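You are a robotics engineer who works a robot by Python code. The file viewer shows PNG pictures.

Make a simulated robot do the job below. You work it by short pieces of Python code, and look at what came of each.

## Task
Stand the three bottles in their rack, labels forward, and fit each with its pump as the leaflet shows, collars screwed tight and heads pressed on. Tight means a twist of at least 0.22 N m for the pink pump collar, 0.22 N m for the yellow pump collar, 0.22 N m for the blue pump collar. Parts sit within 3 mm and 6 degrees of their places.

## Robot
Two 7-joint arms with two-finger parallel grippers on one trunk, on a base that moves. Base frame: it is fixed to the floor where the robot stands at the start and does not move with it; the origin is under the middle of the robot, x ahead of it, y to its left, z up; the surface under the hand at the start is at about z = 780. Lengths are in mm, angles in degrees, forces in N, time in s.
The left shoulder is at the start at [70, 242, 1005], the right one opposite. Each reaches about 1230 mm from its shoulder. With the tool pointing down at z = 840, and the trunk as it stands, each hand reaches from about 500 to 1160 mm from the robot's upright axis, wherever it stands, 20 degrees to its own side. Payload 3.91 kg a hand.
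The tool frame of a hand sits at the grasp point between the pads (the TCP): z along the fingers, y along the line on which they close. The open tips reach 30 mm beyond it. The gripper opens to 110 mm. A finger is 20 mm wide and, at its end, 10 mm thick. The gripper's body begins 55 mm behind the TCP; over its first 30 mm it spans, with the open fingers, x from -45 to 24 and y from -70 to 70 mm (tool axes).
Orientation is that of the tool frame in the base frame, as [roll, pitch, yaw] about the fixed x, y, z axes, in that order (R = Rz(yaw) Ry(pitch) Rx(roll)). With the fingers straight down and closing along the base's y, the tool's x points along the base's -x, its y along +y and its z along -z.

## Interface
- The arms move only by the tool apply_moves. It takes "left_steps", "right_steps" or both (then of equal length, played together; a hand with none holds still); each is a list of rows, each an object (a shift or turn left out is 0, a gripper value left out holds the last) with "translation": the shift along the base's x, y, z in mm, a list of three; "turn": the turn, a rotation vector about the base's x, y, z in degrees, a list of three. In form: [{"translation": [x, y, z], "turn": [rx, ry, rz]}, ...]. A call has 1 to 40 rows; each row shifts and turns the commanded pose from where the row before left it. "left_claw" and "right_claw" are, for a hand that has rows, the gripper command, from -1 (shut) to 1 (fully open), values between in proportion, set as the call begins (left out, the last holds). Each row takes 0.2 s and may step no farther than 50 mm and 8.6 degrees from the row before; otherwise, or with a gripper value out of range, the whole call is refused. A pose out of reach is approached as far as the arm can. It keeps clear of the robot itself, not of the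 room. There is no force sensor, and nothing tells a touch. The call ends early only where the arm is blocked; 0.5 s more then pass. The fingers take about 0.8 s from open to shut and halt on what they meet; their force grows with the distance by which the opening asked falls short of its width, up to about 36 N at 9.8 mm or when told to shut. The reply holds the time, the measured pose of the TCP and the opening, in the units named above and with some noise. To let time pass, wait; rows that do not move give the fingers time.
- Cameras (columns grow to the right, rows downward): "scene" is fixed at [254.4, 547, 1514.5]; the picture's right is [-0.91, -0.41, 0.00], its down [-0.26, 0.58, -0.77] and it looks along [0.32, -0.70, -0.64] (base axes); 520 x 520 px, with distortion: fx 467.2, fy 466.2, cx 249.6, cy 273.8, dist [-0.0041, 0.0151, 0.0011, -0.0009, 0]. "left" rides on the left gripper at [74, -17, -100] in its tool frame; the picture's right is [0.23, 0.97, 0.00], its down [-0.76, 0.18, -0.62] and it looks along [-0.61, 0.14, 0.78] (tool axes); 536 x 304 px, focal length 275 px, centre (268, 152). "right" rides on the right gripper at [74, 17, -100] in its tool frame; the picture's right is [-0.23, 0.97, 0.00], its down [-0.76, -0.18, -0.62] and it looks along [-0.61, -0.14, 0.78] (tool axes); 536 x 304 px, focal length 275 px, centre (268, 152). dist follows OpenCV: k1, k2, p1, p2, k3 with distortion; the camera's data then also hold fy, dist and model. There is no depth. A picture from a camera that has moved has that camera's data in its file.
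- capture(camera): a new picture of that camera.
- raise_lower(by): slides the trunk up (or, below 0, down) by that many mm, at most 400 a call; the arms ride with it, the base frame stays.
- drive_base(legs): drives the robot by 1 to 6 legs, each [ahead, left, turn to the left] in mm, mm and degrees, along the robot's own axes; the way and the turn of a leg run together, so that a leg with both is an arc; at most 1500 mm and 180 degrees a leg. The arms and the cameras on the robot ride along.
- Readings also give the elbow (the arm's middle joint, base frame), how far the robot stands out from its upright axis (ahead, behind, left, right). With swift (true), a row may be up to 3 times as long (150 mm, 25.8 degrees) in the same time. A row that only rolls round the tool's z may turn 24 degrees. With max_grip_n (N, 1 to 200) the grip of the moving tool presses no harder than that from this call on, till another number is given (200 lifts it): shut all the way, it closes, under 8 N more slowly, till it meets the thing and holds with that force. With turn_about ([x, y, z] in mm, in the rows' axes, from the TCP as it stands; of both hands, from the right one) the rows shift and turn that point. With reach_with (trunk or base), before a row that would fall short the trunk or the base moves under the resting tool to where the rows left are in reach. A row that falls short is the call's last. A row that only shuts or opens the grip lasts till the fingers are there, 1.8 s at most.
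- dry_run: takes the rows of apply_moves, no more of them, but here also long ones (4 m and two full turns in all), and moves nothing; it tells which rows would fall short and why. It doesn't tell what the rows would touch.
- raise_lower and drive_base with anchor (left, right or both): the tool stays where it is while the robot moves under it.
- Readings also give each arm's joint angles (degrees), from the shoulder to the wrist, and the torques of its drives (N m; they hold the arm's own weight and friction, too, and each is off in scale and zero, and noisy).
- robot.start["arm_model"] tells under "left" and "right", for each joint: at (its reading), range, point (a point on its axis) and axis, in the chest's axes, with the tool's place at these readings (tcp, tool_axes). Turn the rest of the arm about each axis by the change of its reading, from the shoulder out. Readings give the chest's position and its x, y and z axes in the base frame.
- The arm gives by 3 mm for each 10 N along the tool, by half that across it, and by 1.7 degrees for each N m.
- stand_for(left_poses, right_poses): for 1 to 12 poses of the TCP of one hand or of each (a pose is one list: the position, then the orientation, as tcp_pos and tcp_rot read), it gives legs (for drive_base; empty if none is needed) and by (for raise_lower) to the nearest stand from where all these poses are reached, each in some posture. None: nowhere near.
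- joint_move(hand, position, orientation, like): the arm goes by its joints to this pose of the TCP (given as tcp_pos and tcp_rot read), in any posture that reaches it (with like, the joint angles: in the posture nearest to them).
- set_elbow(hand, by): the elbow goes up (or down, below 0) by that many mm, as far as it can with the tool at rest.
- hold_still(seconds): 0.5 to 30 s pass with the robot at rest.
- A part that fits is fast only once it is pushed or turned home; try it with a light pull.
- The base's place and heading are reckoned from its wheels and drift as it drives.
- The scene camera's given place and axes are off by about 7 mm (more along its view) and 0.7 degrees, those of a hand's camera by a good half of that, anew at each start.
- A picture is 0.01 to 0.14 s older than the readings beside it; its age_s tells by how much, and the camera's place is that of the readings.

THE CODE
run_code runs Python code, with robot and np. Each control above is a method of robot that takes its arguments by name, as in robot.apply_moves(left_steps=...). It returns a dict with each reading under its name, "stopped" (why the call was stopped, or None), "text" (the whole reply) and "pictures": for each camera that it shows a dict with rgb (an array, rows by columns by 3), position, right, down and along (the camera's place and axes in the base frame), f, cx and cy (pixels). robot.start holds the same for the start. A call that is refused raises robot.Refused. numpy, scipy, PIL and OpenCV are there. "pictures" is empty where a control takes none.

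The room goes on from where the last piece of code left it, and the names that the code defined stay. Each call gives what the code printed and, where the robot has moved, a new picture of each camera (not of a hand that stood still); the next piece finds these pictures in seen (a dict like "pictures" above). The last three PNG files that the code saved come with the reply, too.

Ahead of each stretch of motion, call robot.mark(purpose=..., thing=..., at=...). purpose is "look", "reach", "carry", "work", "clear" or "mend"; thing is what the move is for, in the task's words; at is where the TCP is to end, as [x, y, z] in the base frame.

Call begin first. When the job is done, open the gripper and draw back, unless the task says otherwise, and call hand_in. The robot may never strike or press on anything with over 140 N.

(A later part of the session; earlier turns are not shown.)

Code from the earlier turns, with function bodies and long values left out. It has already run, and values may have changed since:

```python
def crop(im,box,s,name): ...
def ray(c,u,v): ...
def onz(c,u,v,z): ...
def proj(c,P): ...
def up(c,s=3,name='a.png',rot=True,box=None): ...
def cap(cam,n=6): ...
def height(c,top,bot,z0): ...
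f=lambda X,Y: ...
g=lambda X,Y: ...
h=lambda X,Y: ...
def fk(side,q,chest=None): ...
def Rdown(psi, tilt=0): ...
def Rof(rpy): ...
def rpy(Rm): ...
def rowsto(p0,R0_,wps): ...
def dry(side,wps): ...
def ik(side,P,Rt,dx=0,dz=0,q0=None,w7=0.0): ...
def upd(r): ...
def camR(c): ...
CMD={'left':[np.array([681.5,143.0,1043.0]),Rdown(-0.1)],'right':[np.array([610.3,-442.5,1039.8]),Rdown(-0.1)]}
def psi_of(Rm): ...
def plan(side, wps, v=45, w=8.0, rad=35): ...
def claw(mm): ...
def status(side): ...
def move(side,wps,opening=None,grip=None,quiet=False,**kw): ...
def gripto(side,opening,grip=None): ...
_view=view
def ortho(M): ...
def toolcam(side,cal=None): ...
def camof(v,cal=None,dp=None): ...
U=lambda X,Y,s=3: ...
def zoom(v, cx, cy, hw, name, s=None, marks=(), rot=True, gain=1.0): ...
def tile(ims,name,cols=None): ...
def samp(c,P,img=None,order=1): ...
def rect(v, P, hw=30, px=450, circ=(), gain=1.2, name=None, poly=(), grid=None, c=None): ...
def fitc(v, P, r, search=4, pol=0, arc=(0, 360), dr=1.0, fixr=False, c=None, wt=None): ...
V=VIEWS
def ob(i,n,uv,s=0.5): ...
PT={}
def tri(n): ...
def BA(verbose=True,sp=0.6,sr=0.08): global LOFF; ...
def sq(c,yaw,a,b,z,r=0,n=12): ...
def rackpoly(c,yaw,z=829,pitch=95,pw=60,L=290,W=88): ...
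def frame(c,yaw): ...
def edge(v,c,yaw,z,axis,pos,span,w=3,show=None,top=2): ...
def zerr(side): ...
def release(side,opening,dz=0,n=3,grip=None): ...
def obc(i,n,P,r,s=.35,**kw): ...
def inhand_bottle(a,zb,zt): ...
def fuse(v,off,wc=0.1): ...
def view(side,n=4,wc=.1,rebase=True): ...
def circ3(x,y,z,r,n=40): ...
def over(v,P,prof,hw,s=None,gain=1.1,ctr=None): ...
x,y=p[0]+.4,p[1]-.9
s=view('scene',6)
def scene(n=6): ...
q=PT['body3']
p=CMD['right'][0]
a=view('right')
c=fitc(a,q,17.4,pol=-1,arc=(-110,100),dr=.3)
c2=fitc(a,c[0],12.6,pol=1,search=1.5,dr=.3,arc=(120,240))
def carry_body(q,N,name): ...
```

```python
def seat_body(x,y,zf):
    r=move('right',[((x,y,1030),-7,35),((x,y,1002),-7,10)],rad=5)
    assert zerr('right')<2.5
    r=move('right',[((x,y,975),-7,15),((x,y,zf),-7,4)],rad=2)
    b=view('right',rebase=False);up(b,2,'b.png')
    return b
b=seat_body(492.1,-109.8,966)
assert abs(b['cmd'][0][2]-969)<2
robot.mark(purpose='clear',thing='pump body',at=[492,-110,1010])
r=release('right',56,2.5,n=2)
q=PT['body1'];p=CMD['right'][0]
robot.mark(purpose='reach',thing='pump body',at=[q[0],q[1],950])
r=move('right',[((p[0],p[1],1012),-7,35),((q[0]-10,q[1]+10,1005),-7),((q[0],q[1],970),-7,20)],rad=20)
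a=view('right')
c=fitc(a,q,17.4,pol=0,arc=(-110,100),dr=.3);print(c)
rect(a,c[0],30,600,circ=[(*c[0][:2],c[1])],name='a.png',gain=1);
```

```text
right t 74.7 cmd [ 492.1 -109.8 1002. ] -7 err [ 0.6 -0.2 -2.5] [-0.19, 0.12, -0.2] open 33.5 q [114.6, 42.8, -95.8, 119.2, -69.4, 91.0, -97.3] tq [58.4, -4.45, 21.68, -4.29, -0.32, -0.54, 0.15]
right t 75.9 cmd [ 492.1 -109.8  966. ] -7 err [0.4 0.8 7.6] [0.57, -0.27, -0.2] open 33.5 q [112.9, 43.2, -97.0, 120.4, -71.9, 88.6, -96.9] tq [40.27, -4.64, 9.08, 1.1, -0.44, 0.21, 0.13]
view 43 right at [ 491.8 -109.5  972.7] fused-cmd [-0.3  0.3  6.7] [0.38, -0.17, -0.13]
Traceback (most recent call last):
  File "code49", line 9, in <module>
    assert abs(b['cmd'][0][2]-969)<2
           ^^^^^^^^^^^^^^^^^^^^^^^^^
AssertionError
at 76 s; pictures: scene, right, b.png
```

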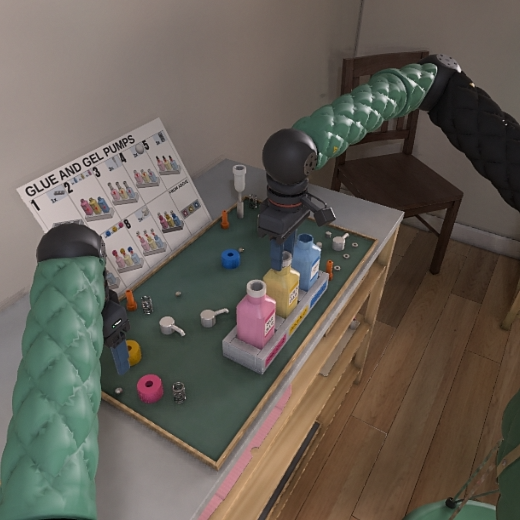

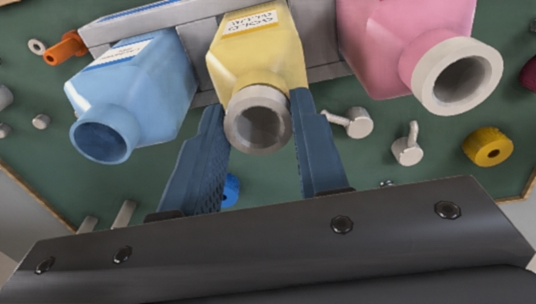

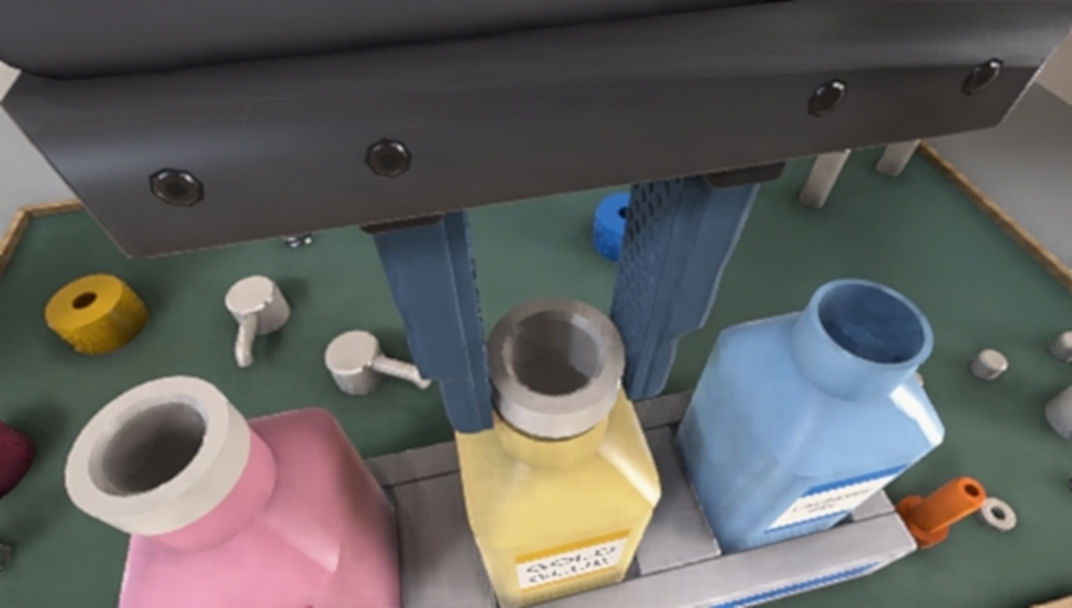

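```python
robot.mark(purpose='clear',thing='pump body',at=[492,-110,1010])
r=release('right',56,6,n=3)
a=view('right');up(a,2,'b.png')
s=scene()
P=PT['NY'];prof=[(953.3,17.4),(941.2,17.4)]
tile([over(a,P,prof,60,6,gain=1),over(s,P,prof,24,15),over(s,PT['NP'],prof,24,15)],'a.png')
```

```text
right t 76.7 cmd [ 492.1 -109.8  972. ] -7 err [-1.2 -1.  -2.8] [0.01, 0.1, -0.2] open 55.9 q [112.9, 43.1, -97.2, 120.6, -71.8, 89.0, -96.7] tq [56.45, -4.59, 21.29, -2.87, -0.36, -0.52, 0.19]
view 44 right at [ 490.7 -110.9  970.5] fused-cmd [-1.4 -1.1 -1.5] [-0.02, 0.15, -0.14]
at 77 s; pictures: scene, right, b.png
```

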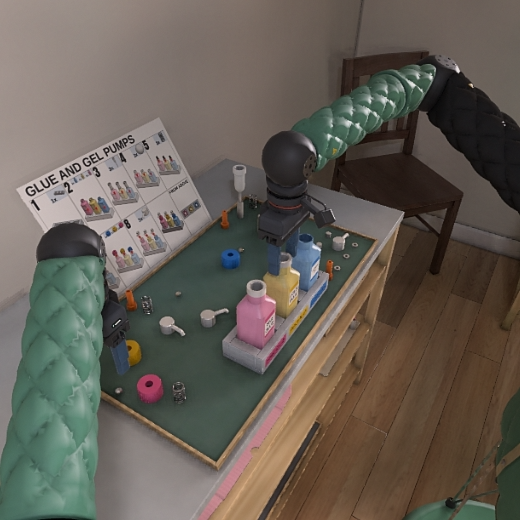

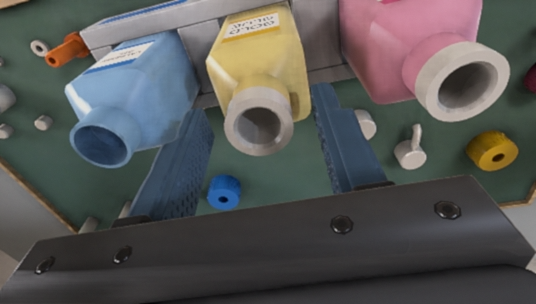

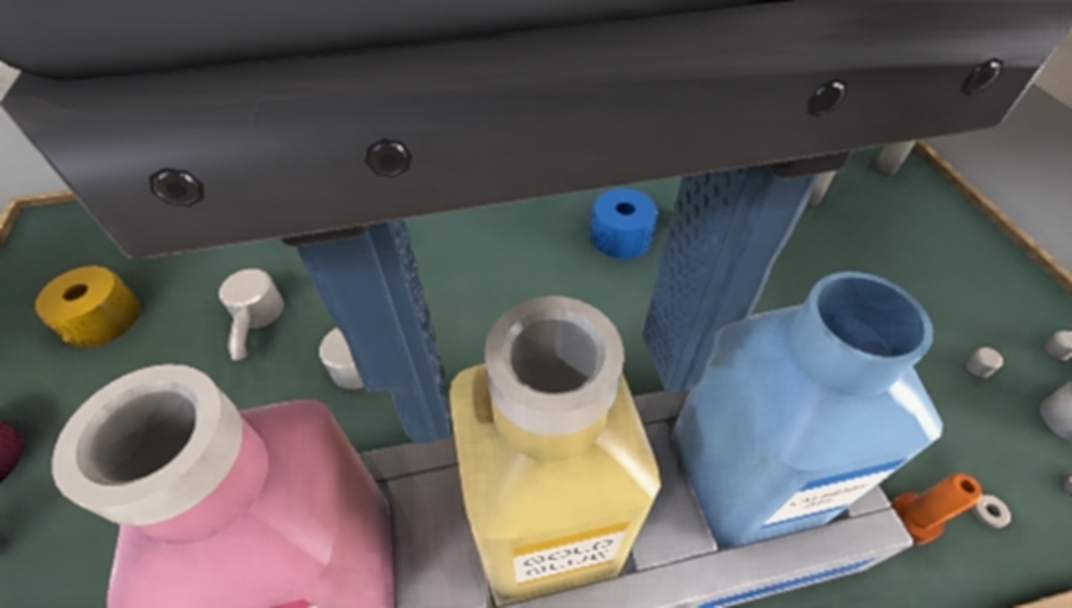

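```python
P=PT['NY'];prof=[(953.3,17.4),(941.2,17.4)]
tile([over(a,P,prof,60,4,gain=1),over(s,P,prof,24,10),over(s,PT['NP'],prof,24,10)],'b.png')
q=PT['body1'];p=CMD['right'][0]
robot.mark(purpose='reach',thing='pump body',at=[q[0],q[1],947])
r=move('right',[((p[0],p[1],1012),-7,35),((q[0]-10,q[1]+10,1005),-7),((q[0],q[1],970),-7,20)],rad=20)
a=view('right')
c=fitc(a,q,17.4,pol=0,arc=(-110,100),dr=.3);print(c)
rect(a,c[0],30,600,circ=[(*c[0][:2],c[1])],name='a.png',gain=1);
```

```text
right t 80.4 cmd [ 738.9 -427.8  970. ] -7 err [4.1 1.3 1. ] [0.11, 0.09, -0.2] open 55.9 q [107.9, 51.7, -99.5, 82.9, -79.9, 95.6, -142.2] tq [66.18, -7.28, 24.59, -1.74, -0.46, -0.33, 0.19]
view 46 right at [ 742.7 -426.4  970.1] fused-cmd [3.8 1.4 0.1] [0.04, 0.12, -0.13]
(array([ 740.2, -428.3,  935.5]), 17.06, 2.6)
at 80 s; pictures: scene, right, b.png, a.png
```

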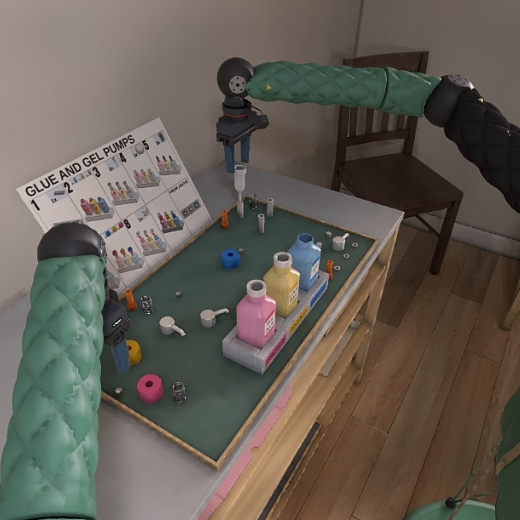

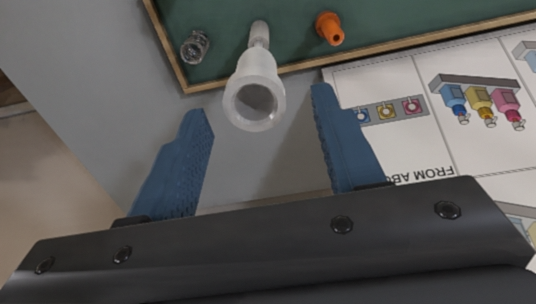

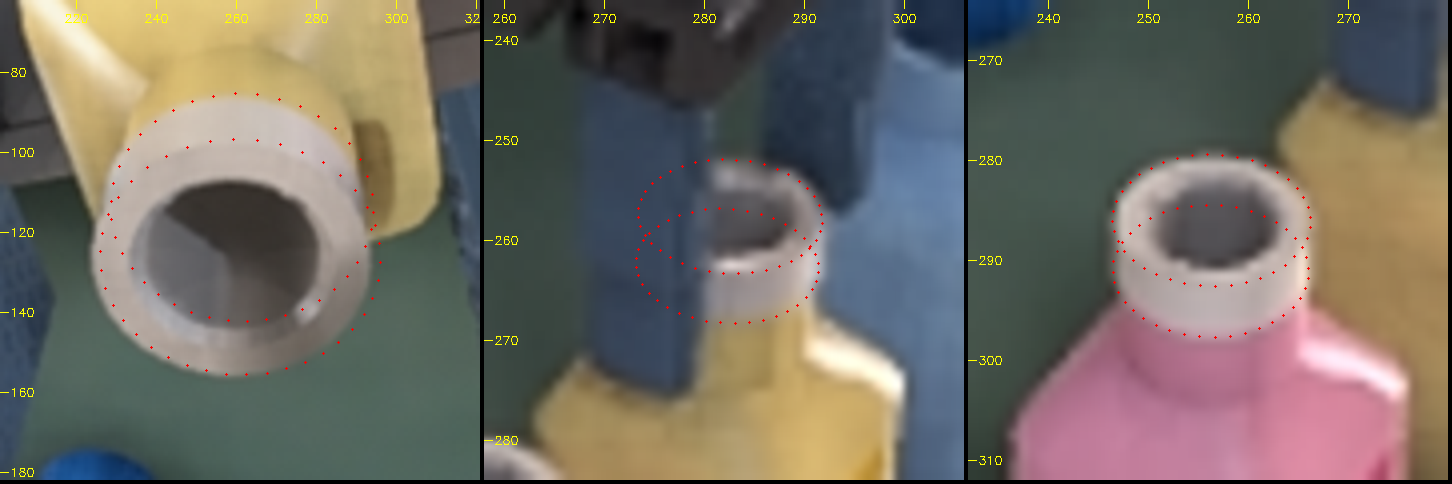

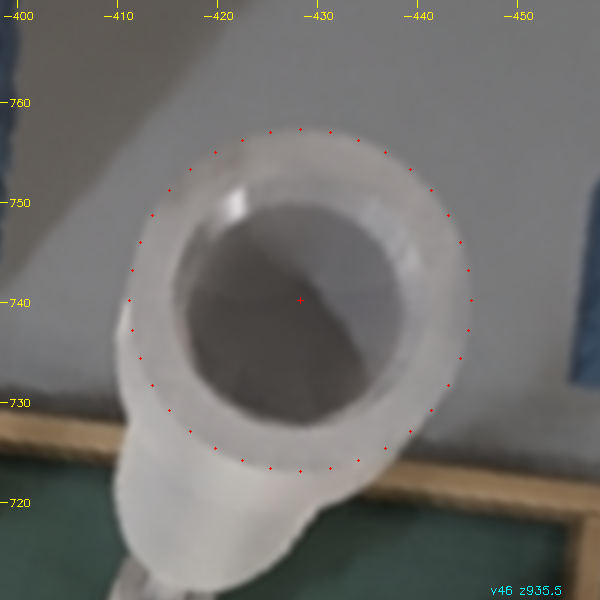

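```python
REB={'right':np.array([1.4,-.1,1.9])-[-.6,.1,1.5],'left':np.zeros(3)}
def view(side,n=4,wc=.1,rebase=True):
    c=_view(side,n)
    if side!='scene':
        c['cmd0']=(CMD[side][0].copy(),CMD[side][1].copy());d,rf=fuse(c,np.zeros(3),wc)
        print('view',c['id'],side,'at',c['cmd'][0],'fused-cmd',d,rf.round(2).tolist(),'cum',REB[side]+d)
        if rebase: CMD[side][0]=c['cmd'][0].copy();REB[side]=REB[side]+d
    return c
def unbase(side,k=.8):
    CMD[side][0]=CMD[side][0]-k*REB[side];REB[side]=REB[side]*(1-k)
N=PT['NB']
r=move('right',[((740.2,-428.3,955),-7,10)])
r=gripto('right',0,grip=18)
a=view('right')
robot.mark(purpose='carry',thing='pump body',at=[N[0],N[1],972])
p=CMD['right'][0].copy();unbase('right');p=CMD['right'][0].copy()
r=move('right',[((p[0],p[1],1040),-7,30),((p[0]*.65+N[0]*.35,p[1]*.65+N[1]*.35,1127),-7),((N[0]+15,N[1]-13,1132),-7),((N[0],N[1],1123),-7,20)],rad=20)
b=view('right');P=b['cmd'][0]
n=fitc(b,N,14.25,pol=1,search=3,dr=.3);print('neck',n)
s=scene();dz=a['cmd'][0][2]-935.4
prof=[(P[2]-dz,17.2),(P[2]-dz-12,17.2),(P[2]-dz-55,14),(P[2]-dz-149,4)]
tile([over(b,P,prof,75,5,ctr=P[2]-50,gain=1),over(s,P,prof,48,8,ctr=P[2]-85)],'a.png')
```

```text
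right t 81.4 cmd [ 740.2 -428.3  955. ] -7 err [-1.5 -1.1 -2.3] [0.11, 0.09, -0.2] open 55.9 q [108.2, 52.3, -101.2, 83.7, -79.7, 94.1, -142.2] tq [66.18, -7.39, 24.96, -0.33, -0.58, -0.46, 0.32]
right t 83.3 cmd [ 740.2 -428.3  955. ] -7 err [-2.  -1.  -2.2] [-0.02, -0.2, -0.2] open 33.8 q [108.1, 52.4, -101.0, 84.0, -79.9, 93.9, -142.1] tq [64.71, -8.77, 25.83, -0.73, -0.35, -0.48, 0.01]
view 47 right at [ 738.2 -428.9  953.5] fused-cmd [-2.  -0.6 -1.5] [-0.02, -0.1, -0.12] cum [ 0.  -0.8 -1.1]
right t 86.3 cmd [ 480.3 -203.9 1123. ] -7 err [-0.  -0.3  1.1] [-0.11, -0.09, -0.2] open 33.7 q [122.7, 50.7, -92.3, 115.7, -61.7, 101.3, -105.6] tq [50.78, -9.4, 21.2, -5.77, -0.52, -0.5, 0.19]
view 48 right at [ 480.1 -203.8 1123.8] fused-cmd [-0.3  0.   0.8] [-0.12, -0.01, -0.1] cum [-0.3 -0.1  0.6]
neck (array([ 480.1, -202.8,  941. ]), 14.18, 8.6)
at 86 s; pictures: scene, right, a.png
```

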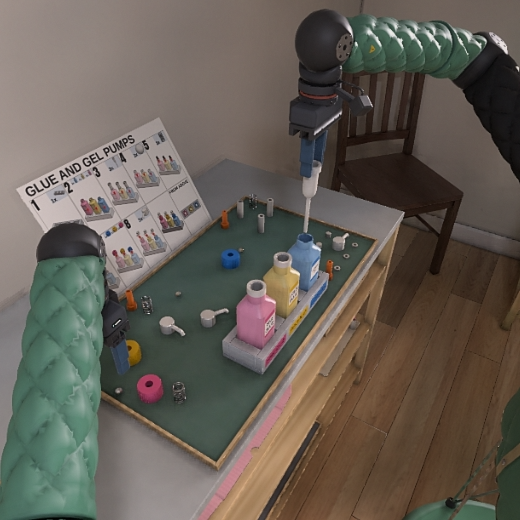

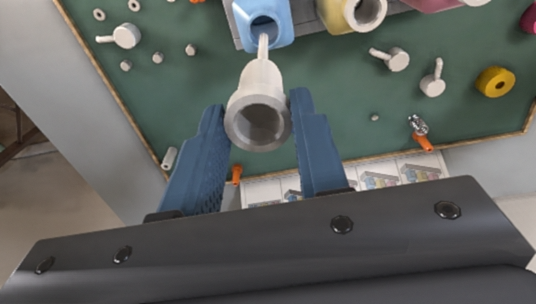

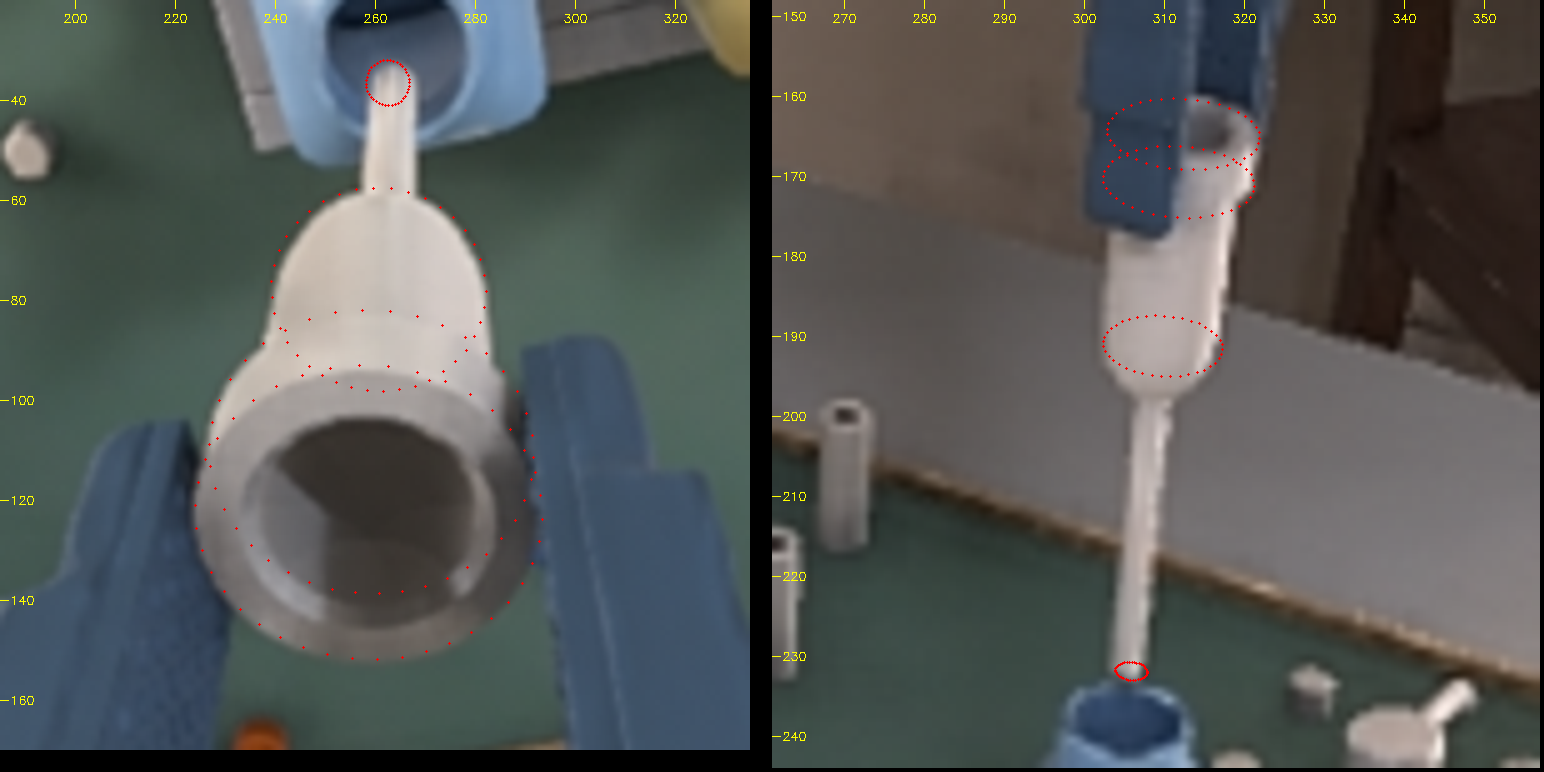

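```python
b=seat_body(479.8,-202.8,969.5)
assert abs(b['cmd'][0][2]-971.3)<2.5
robot.mark(purpose='clear',thing='pump body',at=[480,-203,1010])
r=release('right',50,2,n=2)
q=PT['ball3'];unbase('right');p=CMD['right'][0].copy()
robot.mark(purpose='reach',thing='ball',at=[q[0],q[1],820])
r=move('right',[((p[0],p[1],1010),-7,35),((600,-262,1000),-55),((q[0]-3,q[1],905),-97),((q[0],q[1],850),-97,25)],rad=25)
a=view('right')
rect(a,q,20,600,circ=[(*q[:2],5.7)],name='a.png',gain=1);up(a,2,'c.png')
```

```text
right t 88.0 cmd [ 479.8 -202.8 1002. ] -7 err [0.2 0.2 0.9] [-0.11, -0.09, -0.2] open 33.7 q [115.8, 53.1, -96.9, 122.6, -70.2, 93.3, -103.8] tq [53.22, -6.55, 22.62, -4.37, -0.52, -0.46, 0.23]
right t 89.2 cmd [ 479.8 -202.8  969.5] -7 err [0.5 1.  3.1] [-0.21, -0.07, -0.2] open 33.7 q [114.5, 53.3, -98.7, 123.7, -72.4, 91.2, -103.6] tq [48.62, -8.47, 18.43, -1.91, -0.46, -0.9, 0.21]
view 50 right at [ 480.3 -202.2  971.9] fused-cmd [0.5 0.6 2.4] [-0.18, 0.03, -0.12] cum [0.2 0.5 3. ]
right t 89.9 cmd [ 479.8 -202.8  971.5] -7 err [0.3 1.1 1.4] [-0.29, 0.14, -0.2] open 49.9 q [114.6, 53.3, -98.7, 123.7, -72.3, 91.4, -103.5] tq [51.17, -6.93, 22.35, -2.41, -0.39, -0.57, 0.21]
right t 93.3 cmd [ 667.3 -285.9  850. ] -97 err [ 1.1 -1.4  0.9] [-0.27, 0.24, -0.0] open 49.9 q [108.2, 49.3, -110.2, 100.6, -79.9, 81.9, -34.5] tq [63.93, -5.53, 24.96, -1.02, -0.51, -0.55, 0.19]
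view 51 right at [ 668.6 -287.8  850.8] fused-cmd [ 1.3 -1.9  0.8] [-0.21, 0.18, -0.02] cum [ 1.2 -1.9  1. ]
at 93 s; pictures: scene, right, b.png, a.png, c.png
```

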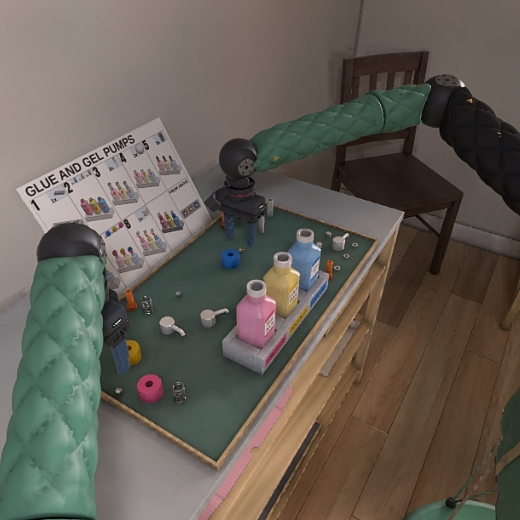

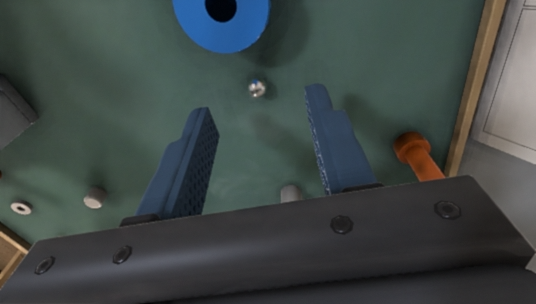

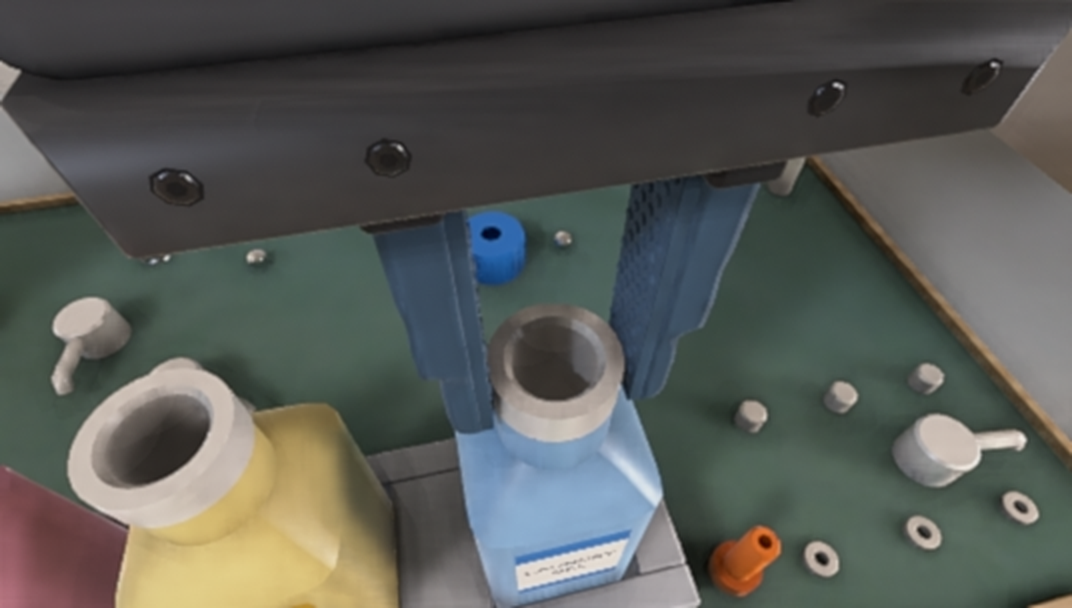

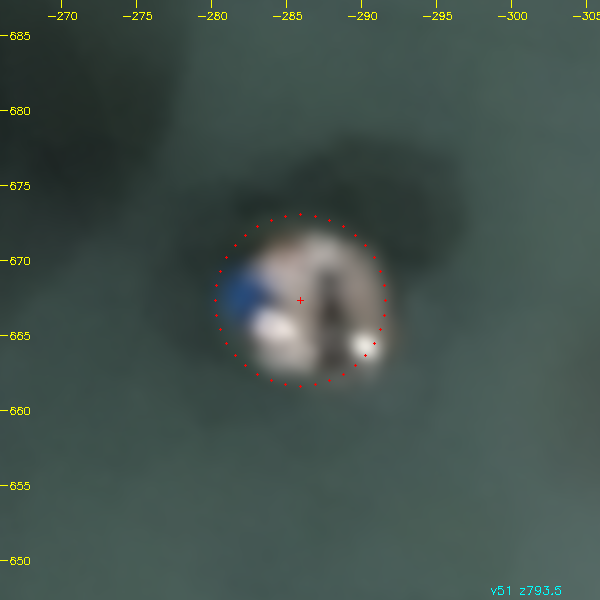

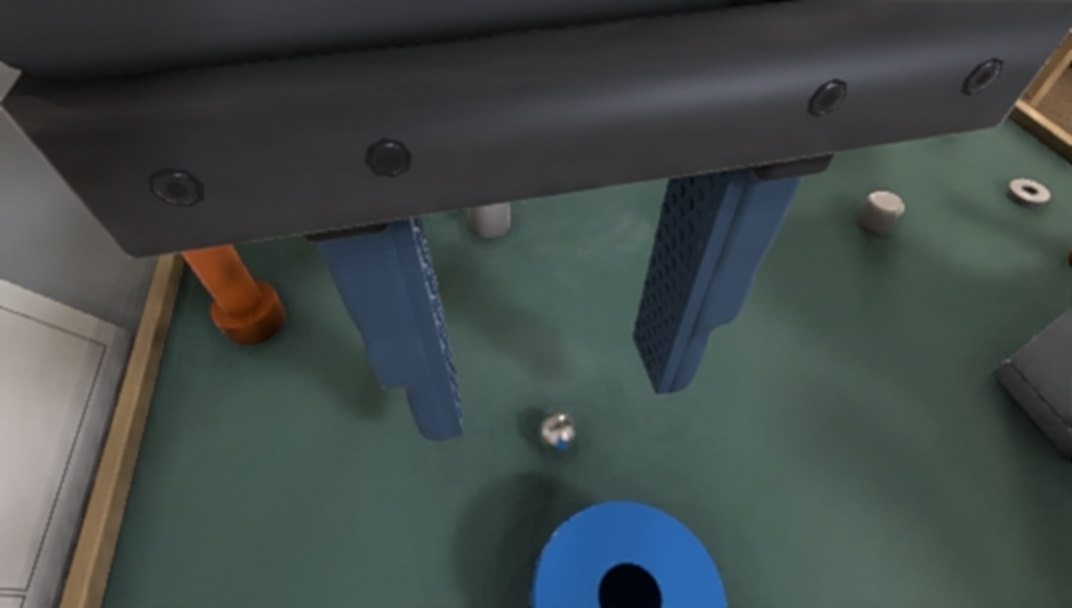

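```python
r=move('right',[((667,-286.2,830),-97,12),((667,-286.2,819),-97,6)],opening=24,rad=2)
r=gripto('right',0,grip=12)
a=view('right');up(a,3,'c.png')
P=a['cmd'][0]
rect(a,(P[0],P[1],793),20,600,circ=[(*P[:2],5)],name='a.png',gain=1);
```

```text
right t 94.8 cmd [ 667.  -286.2  819. ] -97 err [-1.1  1.2 -0.7] [0.11, 0.09, -0.1] open 24.7 q [106.6, 49.2, -111.4, 101.1, -81.3, 79.3, -33.9] tq [64.57, -5.53, 25.45, -0.97, -0.42, -0.36, 0.08]
right t 96.4 cmd [ 667.  -286.2  819. ] -97 err [ 0.   2.6 -0.7] [0.04, 0.3, -0.1] open 11.2 q [106.5, 49.2, -111.3, 100.9, -81.1, 79.4, -34.2] tq [64.58, -4.43, 24.64, -0.26, -0.28, -0.37, 0.15]
view 52 right at [ 667.5 -284.8  818.7] fused-cmd [ 0.5  1.4 -0.3] [0.04, 0.26, -0.07] cum [ 1.7 -0.5  0.7]
at 96 s; pictures: scene, right, c.png, a.png
```

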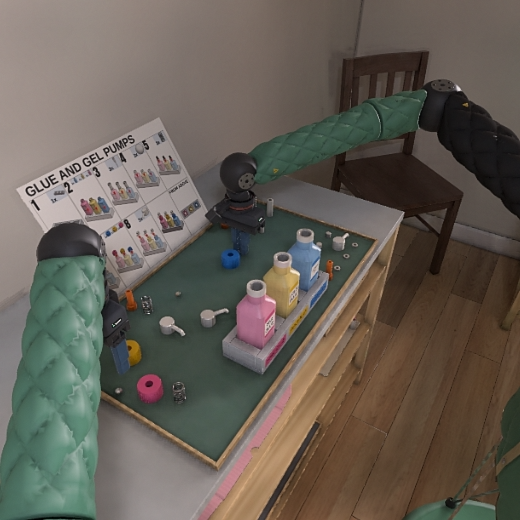

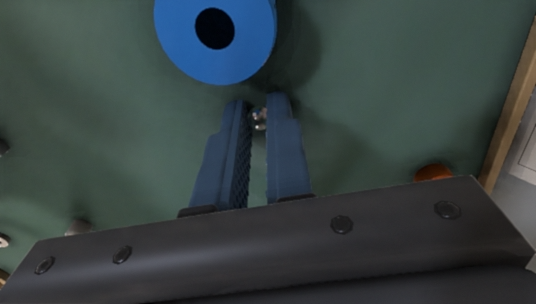

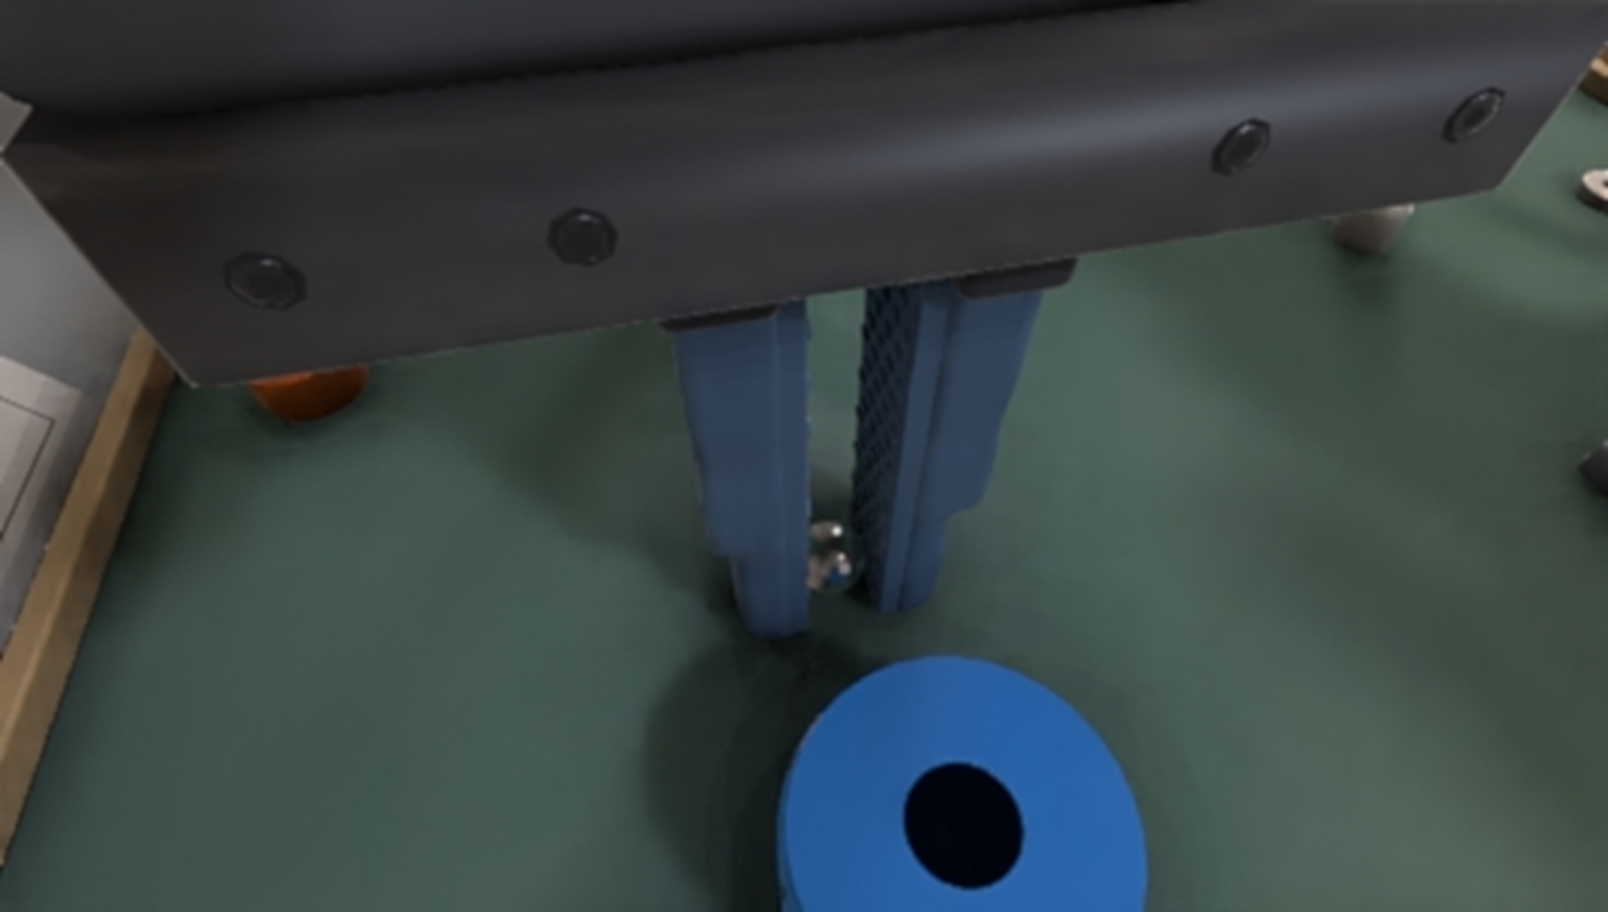

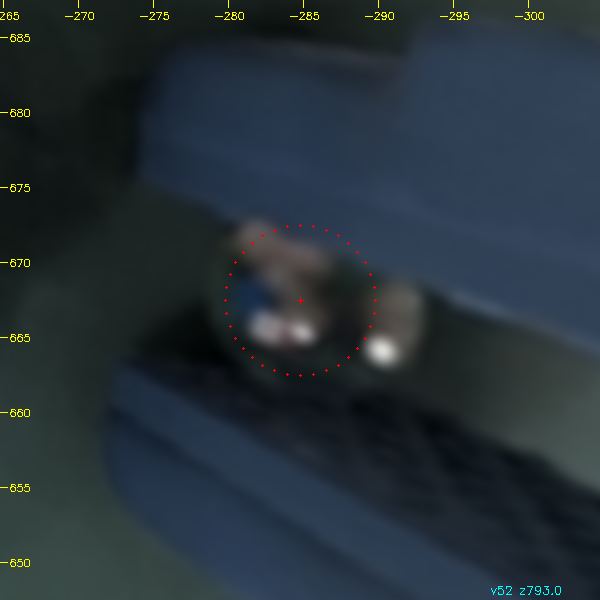

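```python
ZF=953.3
N=PT['NB'];unbase('right');p=CMD['right'][0].copy()
robot.mark(purpose='carry',thing='ball',at=[N[0],N[1],987])
r=move('right',[((p[0],p[1],880),-97,35),((600,-255,1005),-97),((N[0]+8,N[1]-2,1008),-97),((N[0],N[1]+1,989),-97,15)],rad=30)
a=view('right');up(a,3,'c.png')
P=a['cmd'][0]
c=fitc(a,(N[0],N[1],ZF),17.2,pol=0,arc=(45,125),dr=.2);print(c)
rect(a,(N[0],N[1],ZF),30,600,circ=[(*N[:2],17.2),(*N[:2],11.5),(*P[:2],6,P[2]-25.3)],name='a.png',gain=1);
```

```text
right t 99.7 cmd [ 480.3 -202.9  989. ] -97 err [ 1.7 -0.2  0.7] [0.14, 0.29, 0.0] open 11.2 q [120.9, 52.5, -104.4, 122.9, -69.2, 88.8, -15.2] tq [50.67, -9.57, 22.06, -4.66, -0.5, -0.42, 0.25]
view 53 right at [ 481.9 -203.7  989.4] fused-cmd [ 1.6 -0.8  0.4] [0.09, 0.21, -0.03] cum [ 2.  -0.9  0.6]
(array([ 480. , -205.1,  953.3]), 17.22, 5.2)
at 100 s; pictures: scene, right, c.png, a.png
```

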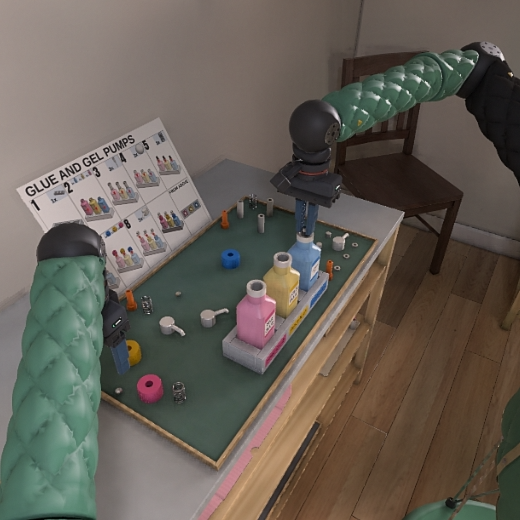

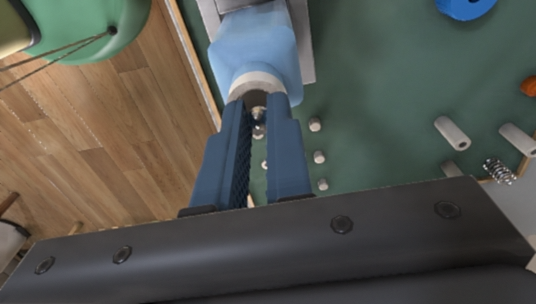

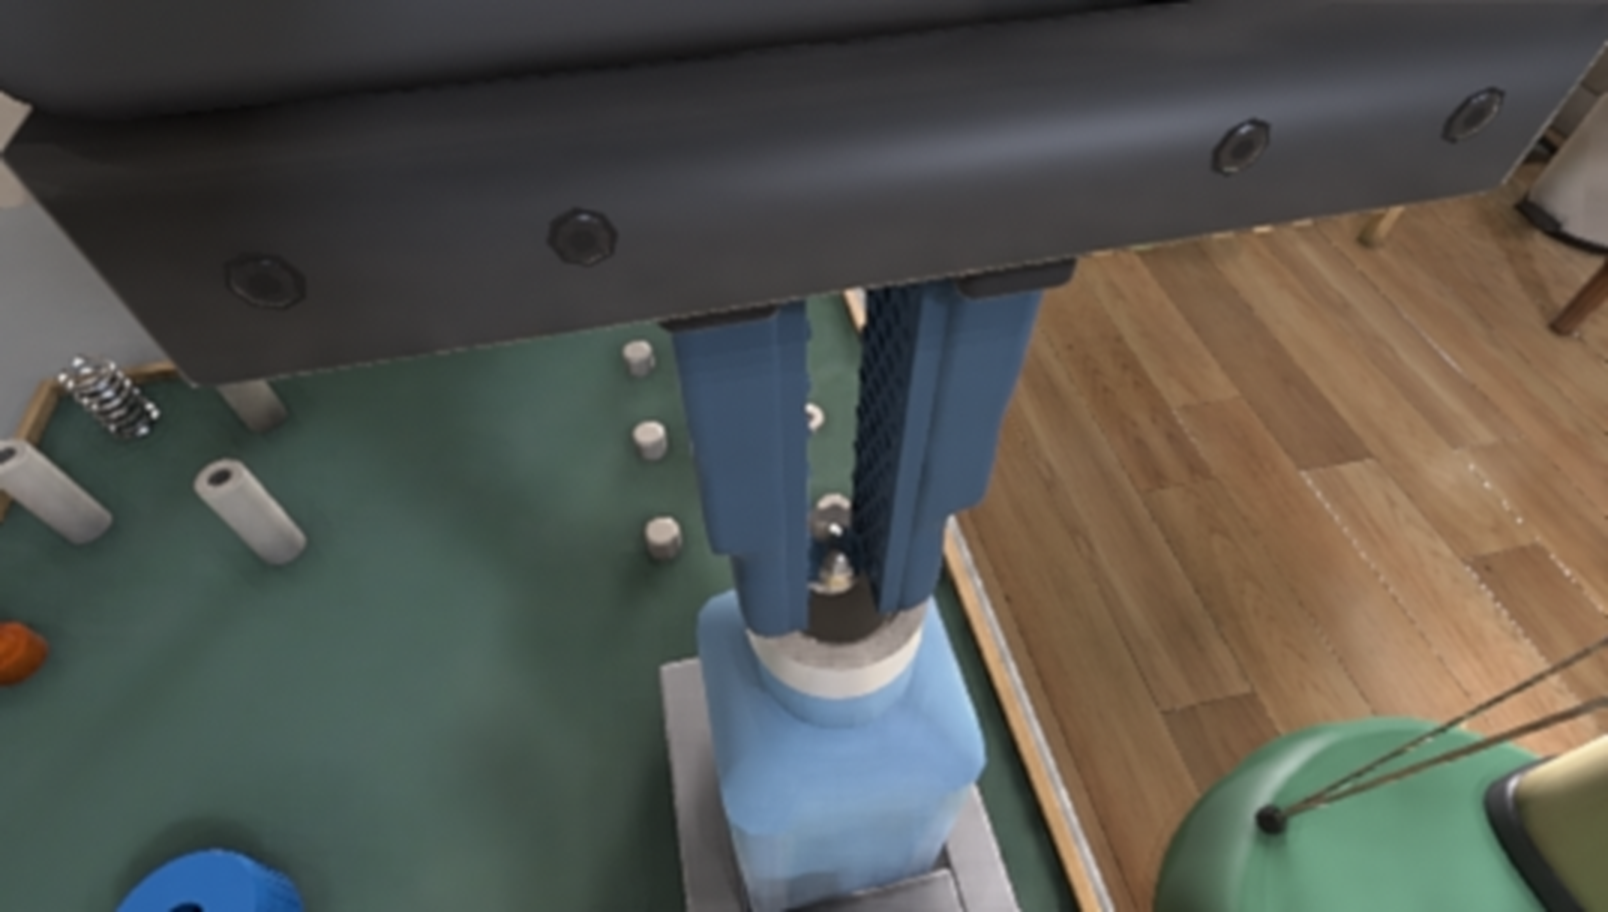

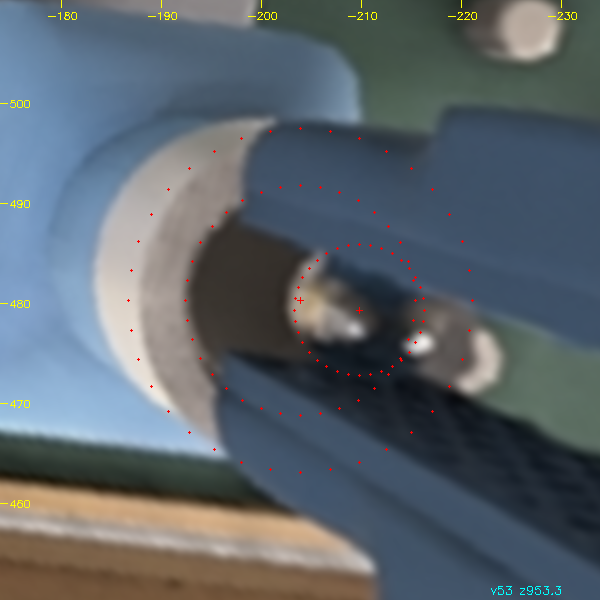

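```python
r=move('right',[((480.2,-204.3,985.5),-97,5)])
r=release('right',24,0,n=3)
robot.mark(purpose='clear',thing='ball',at=[730,-480,900])
r=move('right',[((481,-208,1005),-97,30),((497,-246,1025),-97,35)],rad=12)
a=view('right');up(a,3,'c.png')
rect(a,(N[0],N[1],ZF),25,600,name='a.png',gain=1.8);
```

```text
right t 100.4 cmd [ 480.2 -204.3  985.5] -97 err [-1.7  1.   1.1] [0.12, 0.19, 0.0] open 11.2 q [120.6, 52.8, -104.5, 123.4, -69.6, 88.6, -15.1] tq [49.18, -8.86, 20.17, -3.8, -0.38, -0.55, 0.25]
right t 101.6 cmd [ 480.2 -204.3  985.5] -97 err [-2.   1.2  1. ] [0.1, -0.01, -0.1] open 24.1 q [120.6, 52.8, -104.5, 123.4, -69.6, 88.6, -15.0] tq [47.9, -9.1, 20.02, -3.55, -0.35, -0.46, 0.31]
right t 102.8 cmd [ 497. -246. 1025.] -97 err [-1.5  1.3 -0.4] [0.11, 0.09, -0.1] open 24.1 q [123.1, 55.7, -103.8, 119.7, -67.6, 92.8, -20.7] tq [50.82, -11.8, 21.71, -4.04, -0.56, -0.25, 0.19]
view 54 right at [ 495.6 -245.6 1024.9] fused-cmd [-1.4  0.4 -0.1] [0.1, 0.09, -0.06] cum [ 0.5 -0.6  0.5]
at 103 s; pictures: scene, right, c.png, a.png
```

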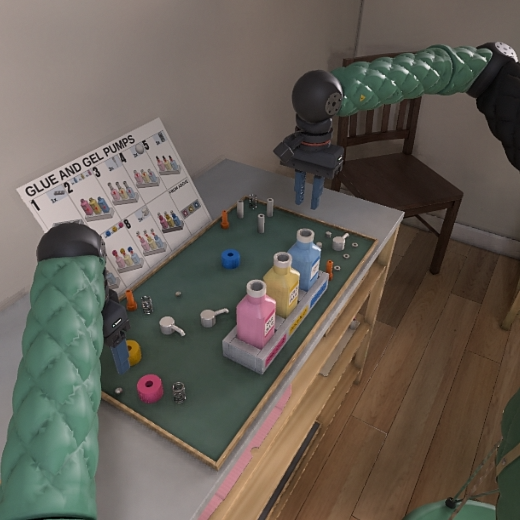

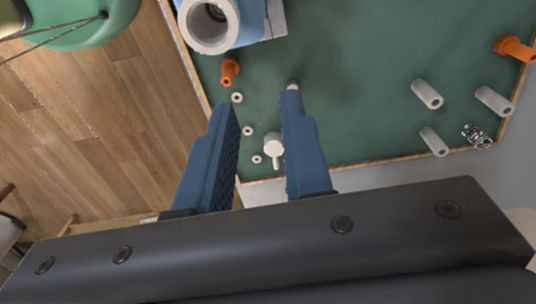

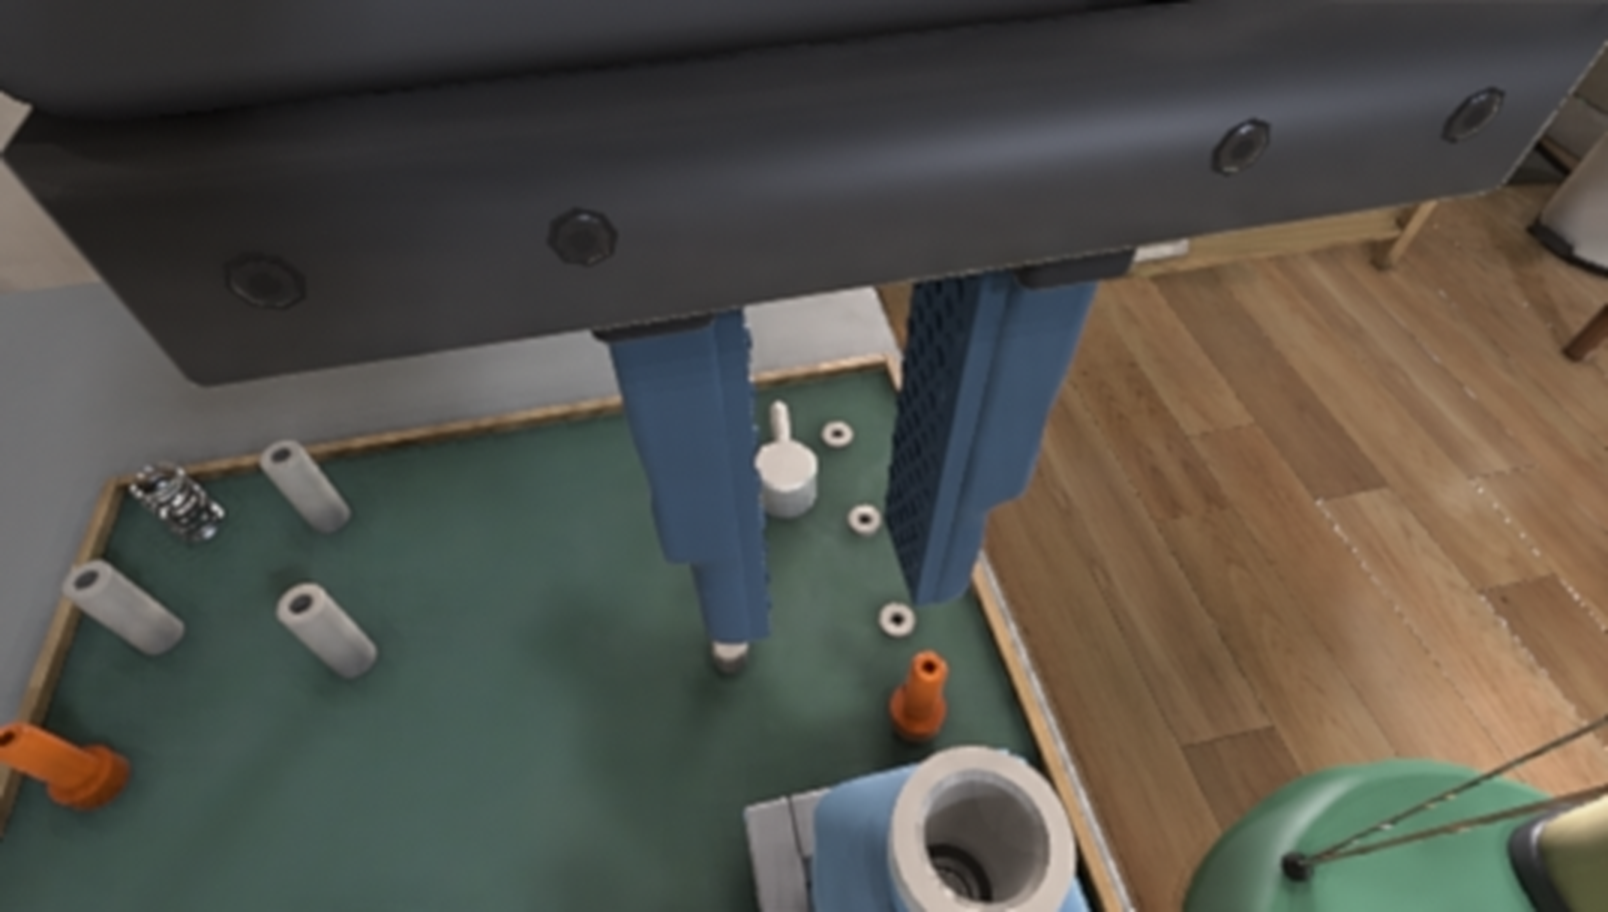

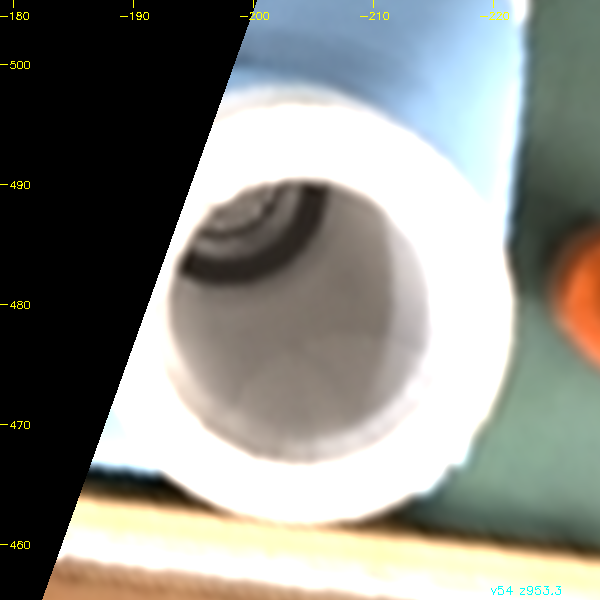

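```python
prof=[(829,10.3),(788,10.3)]
sp3=np.array([728.,-484]);sp1=np.array([578.,147]);sp2=np.array([757.,-8])
tile([over(V[46],sp3,prof,25,9),over(V[30],sp3,prof,25,9),over(V[53],sp3,prof,25,9),over(V[29],sp1,prof,25,9),over(V[37],sp1,prof,25,9),over(V[22],sp1,prof,25,9),over(V[3],sp2,prof,25,9),over(V[22],sp2,prof,25,9),over(V[48],sp2,prof,25,9)],'a.png',3)
```

```text
at 103 s; pictures: a.png
```

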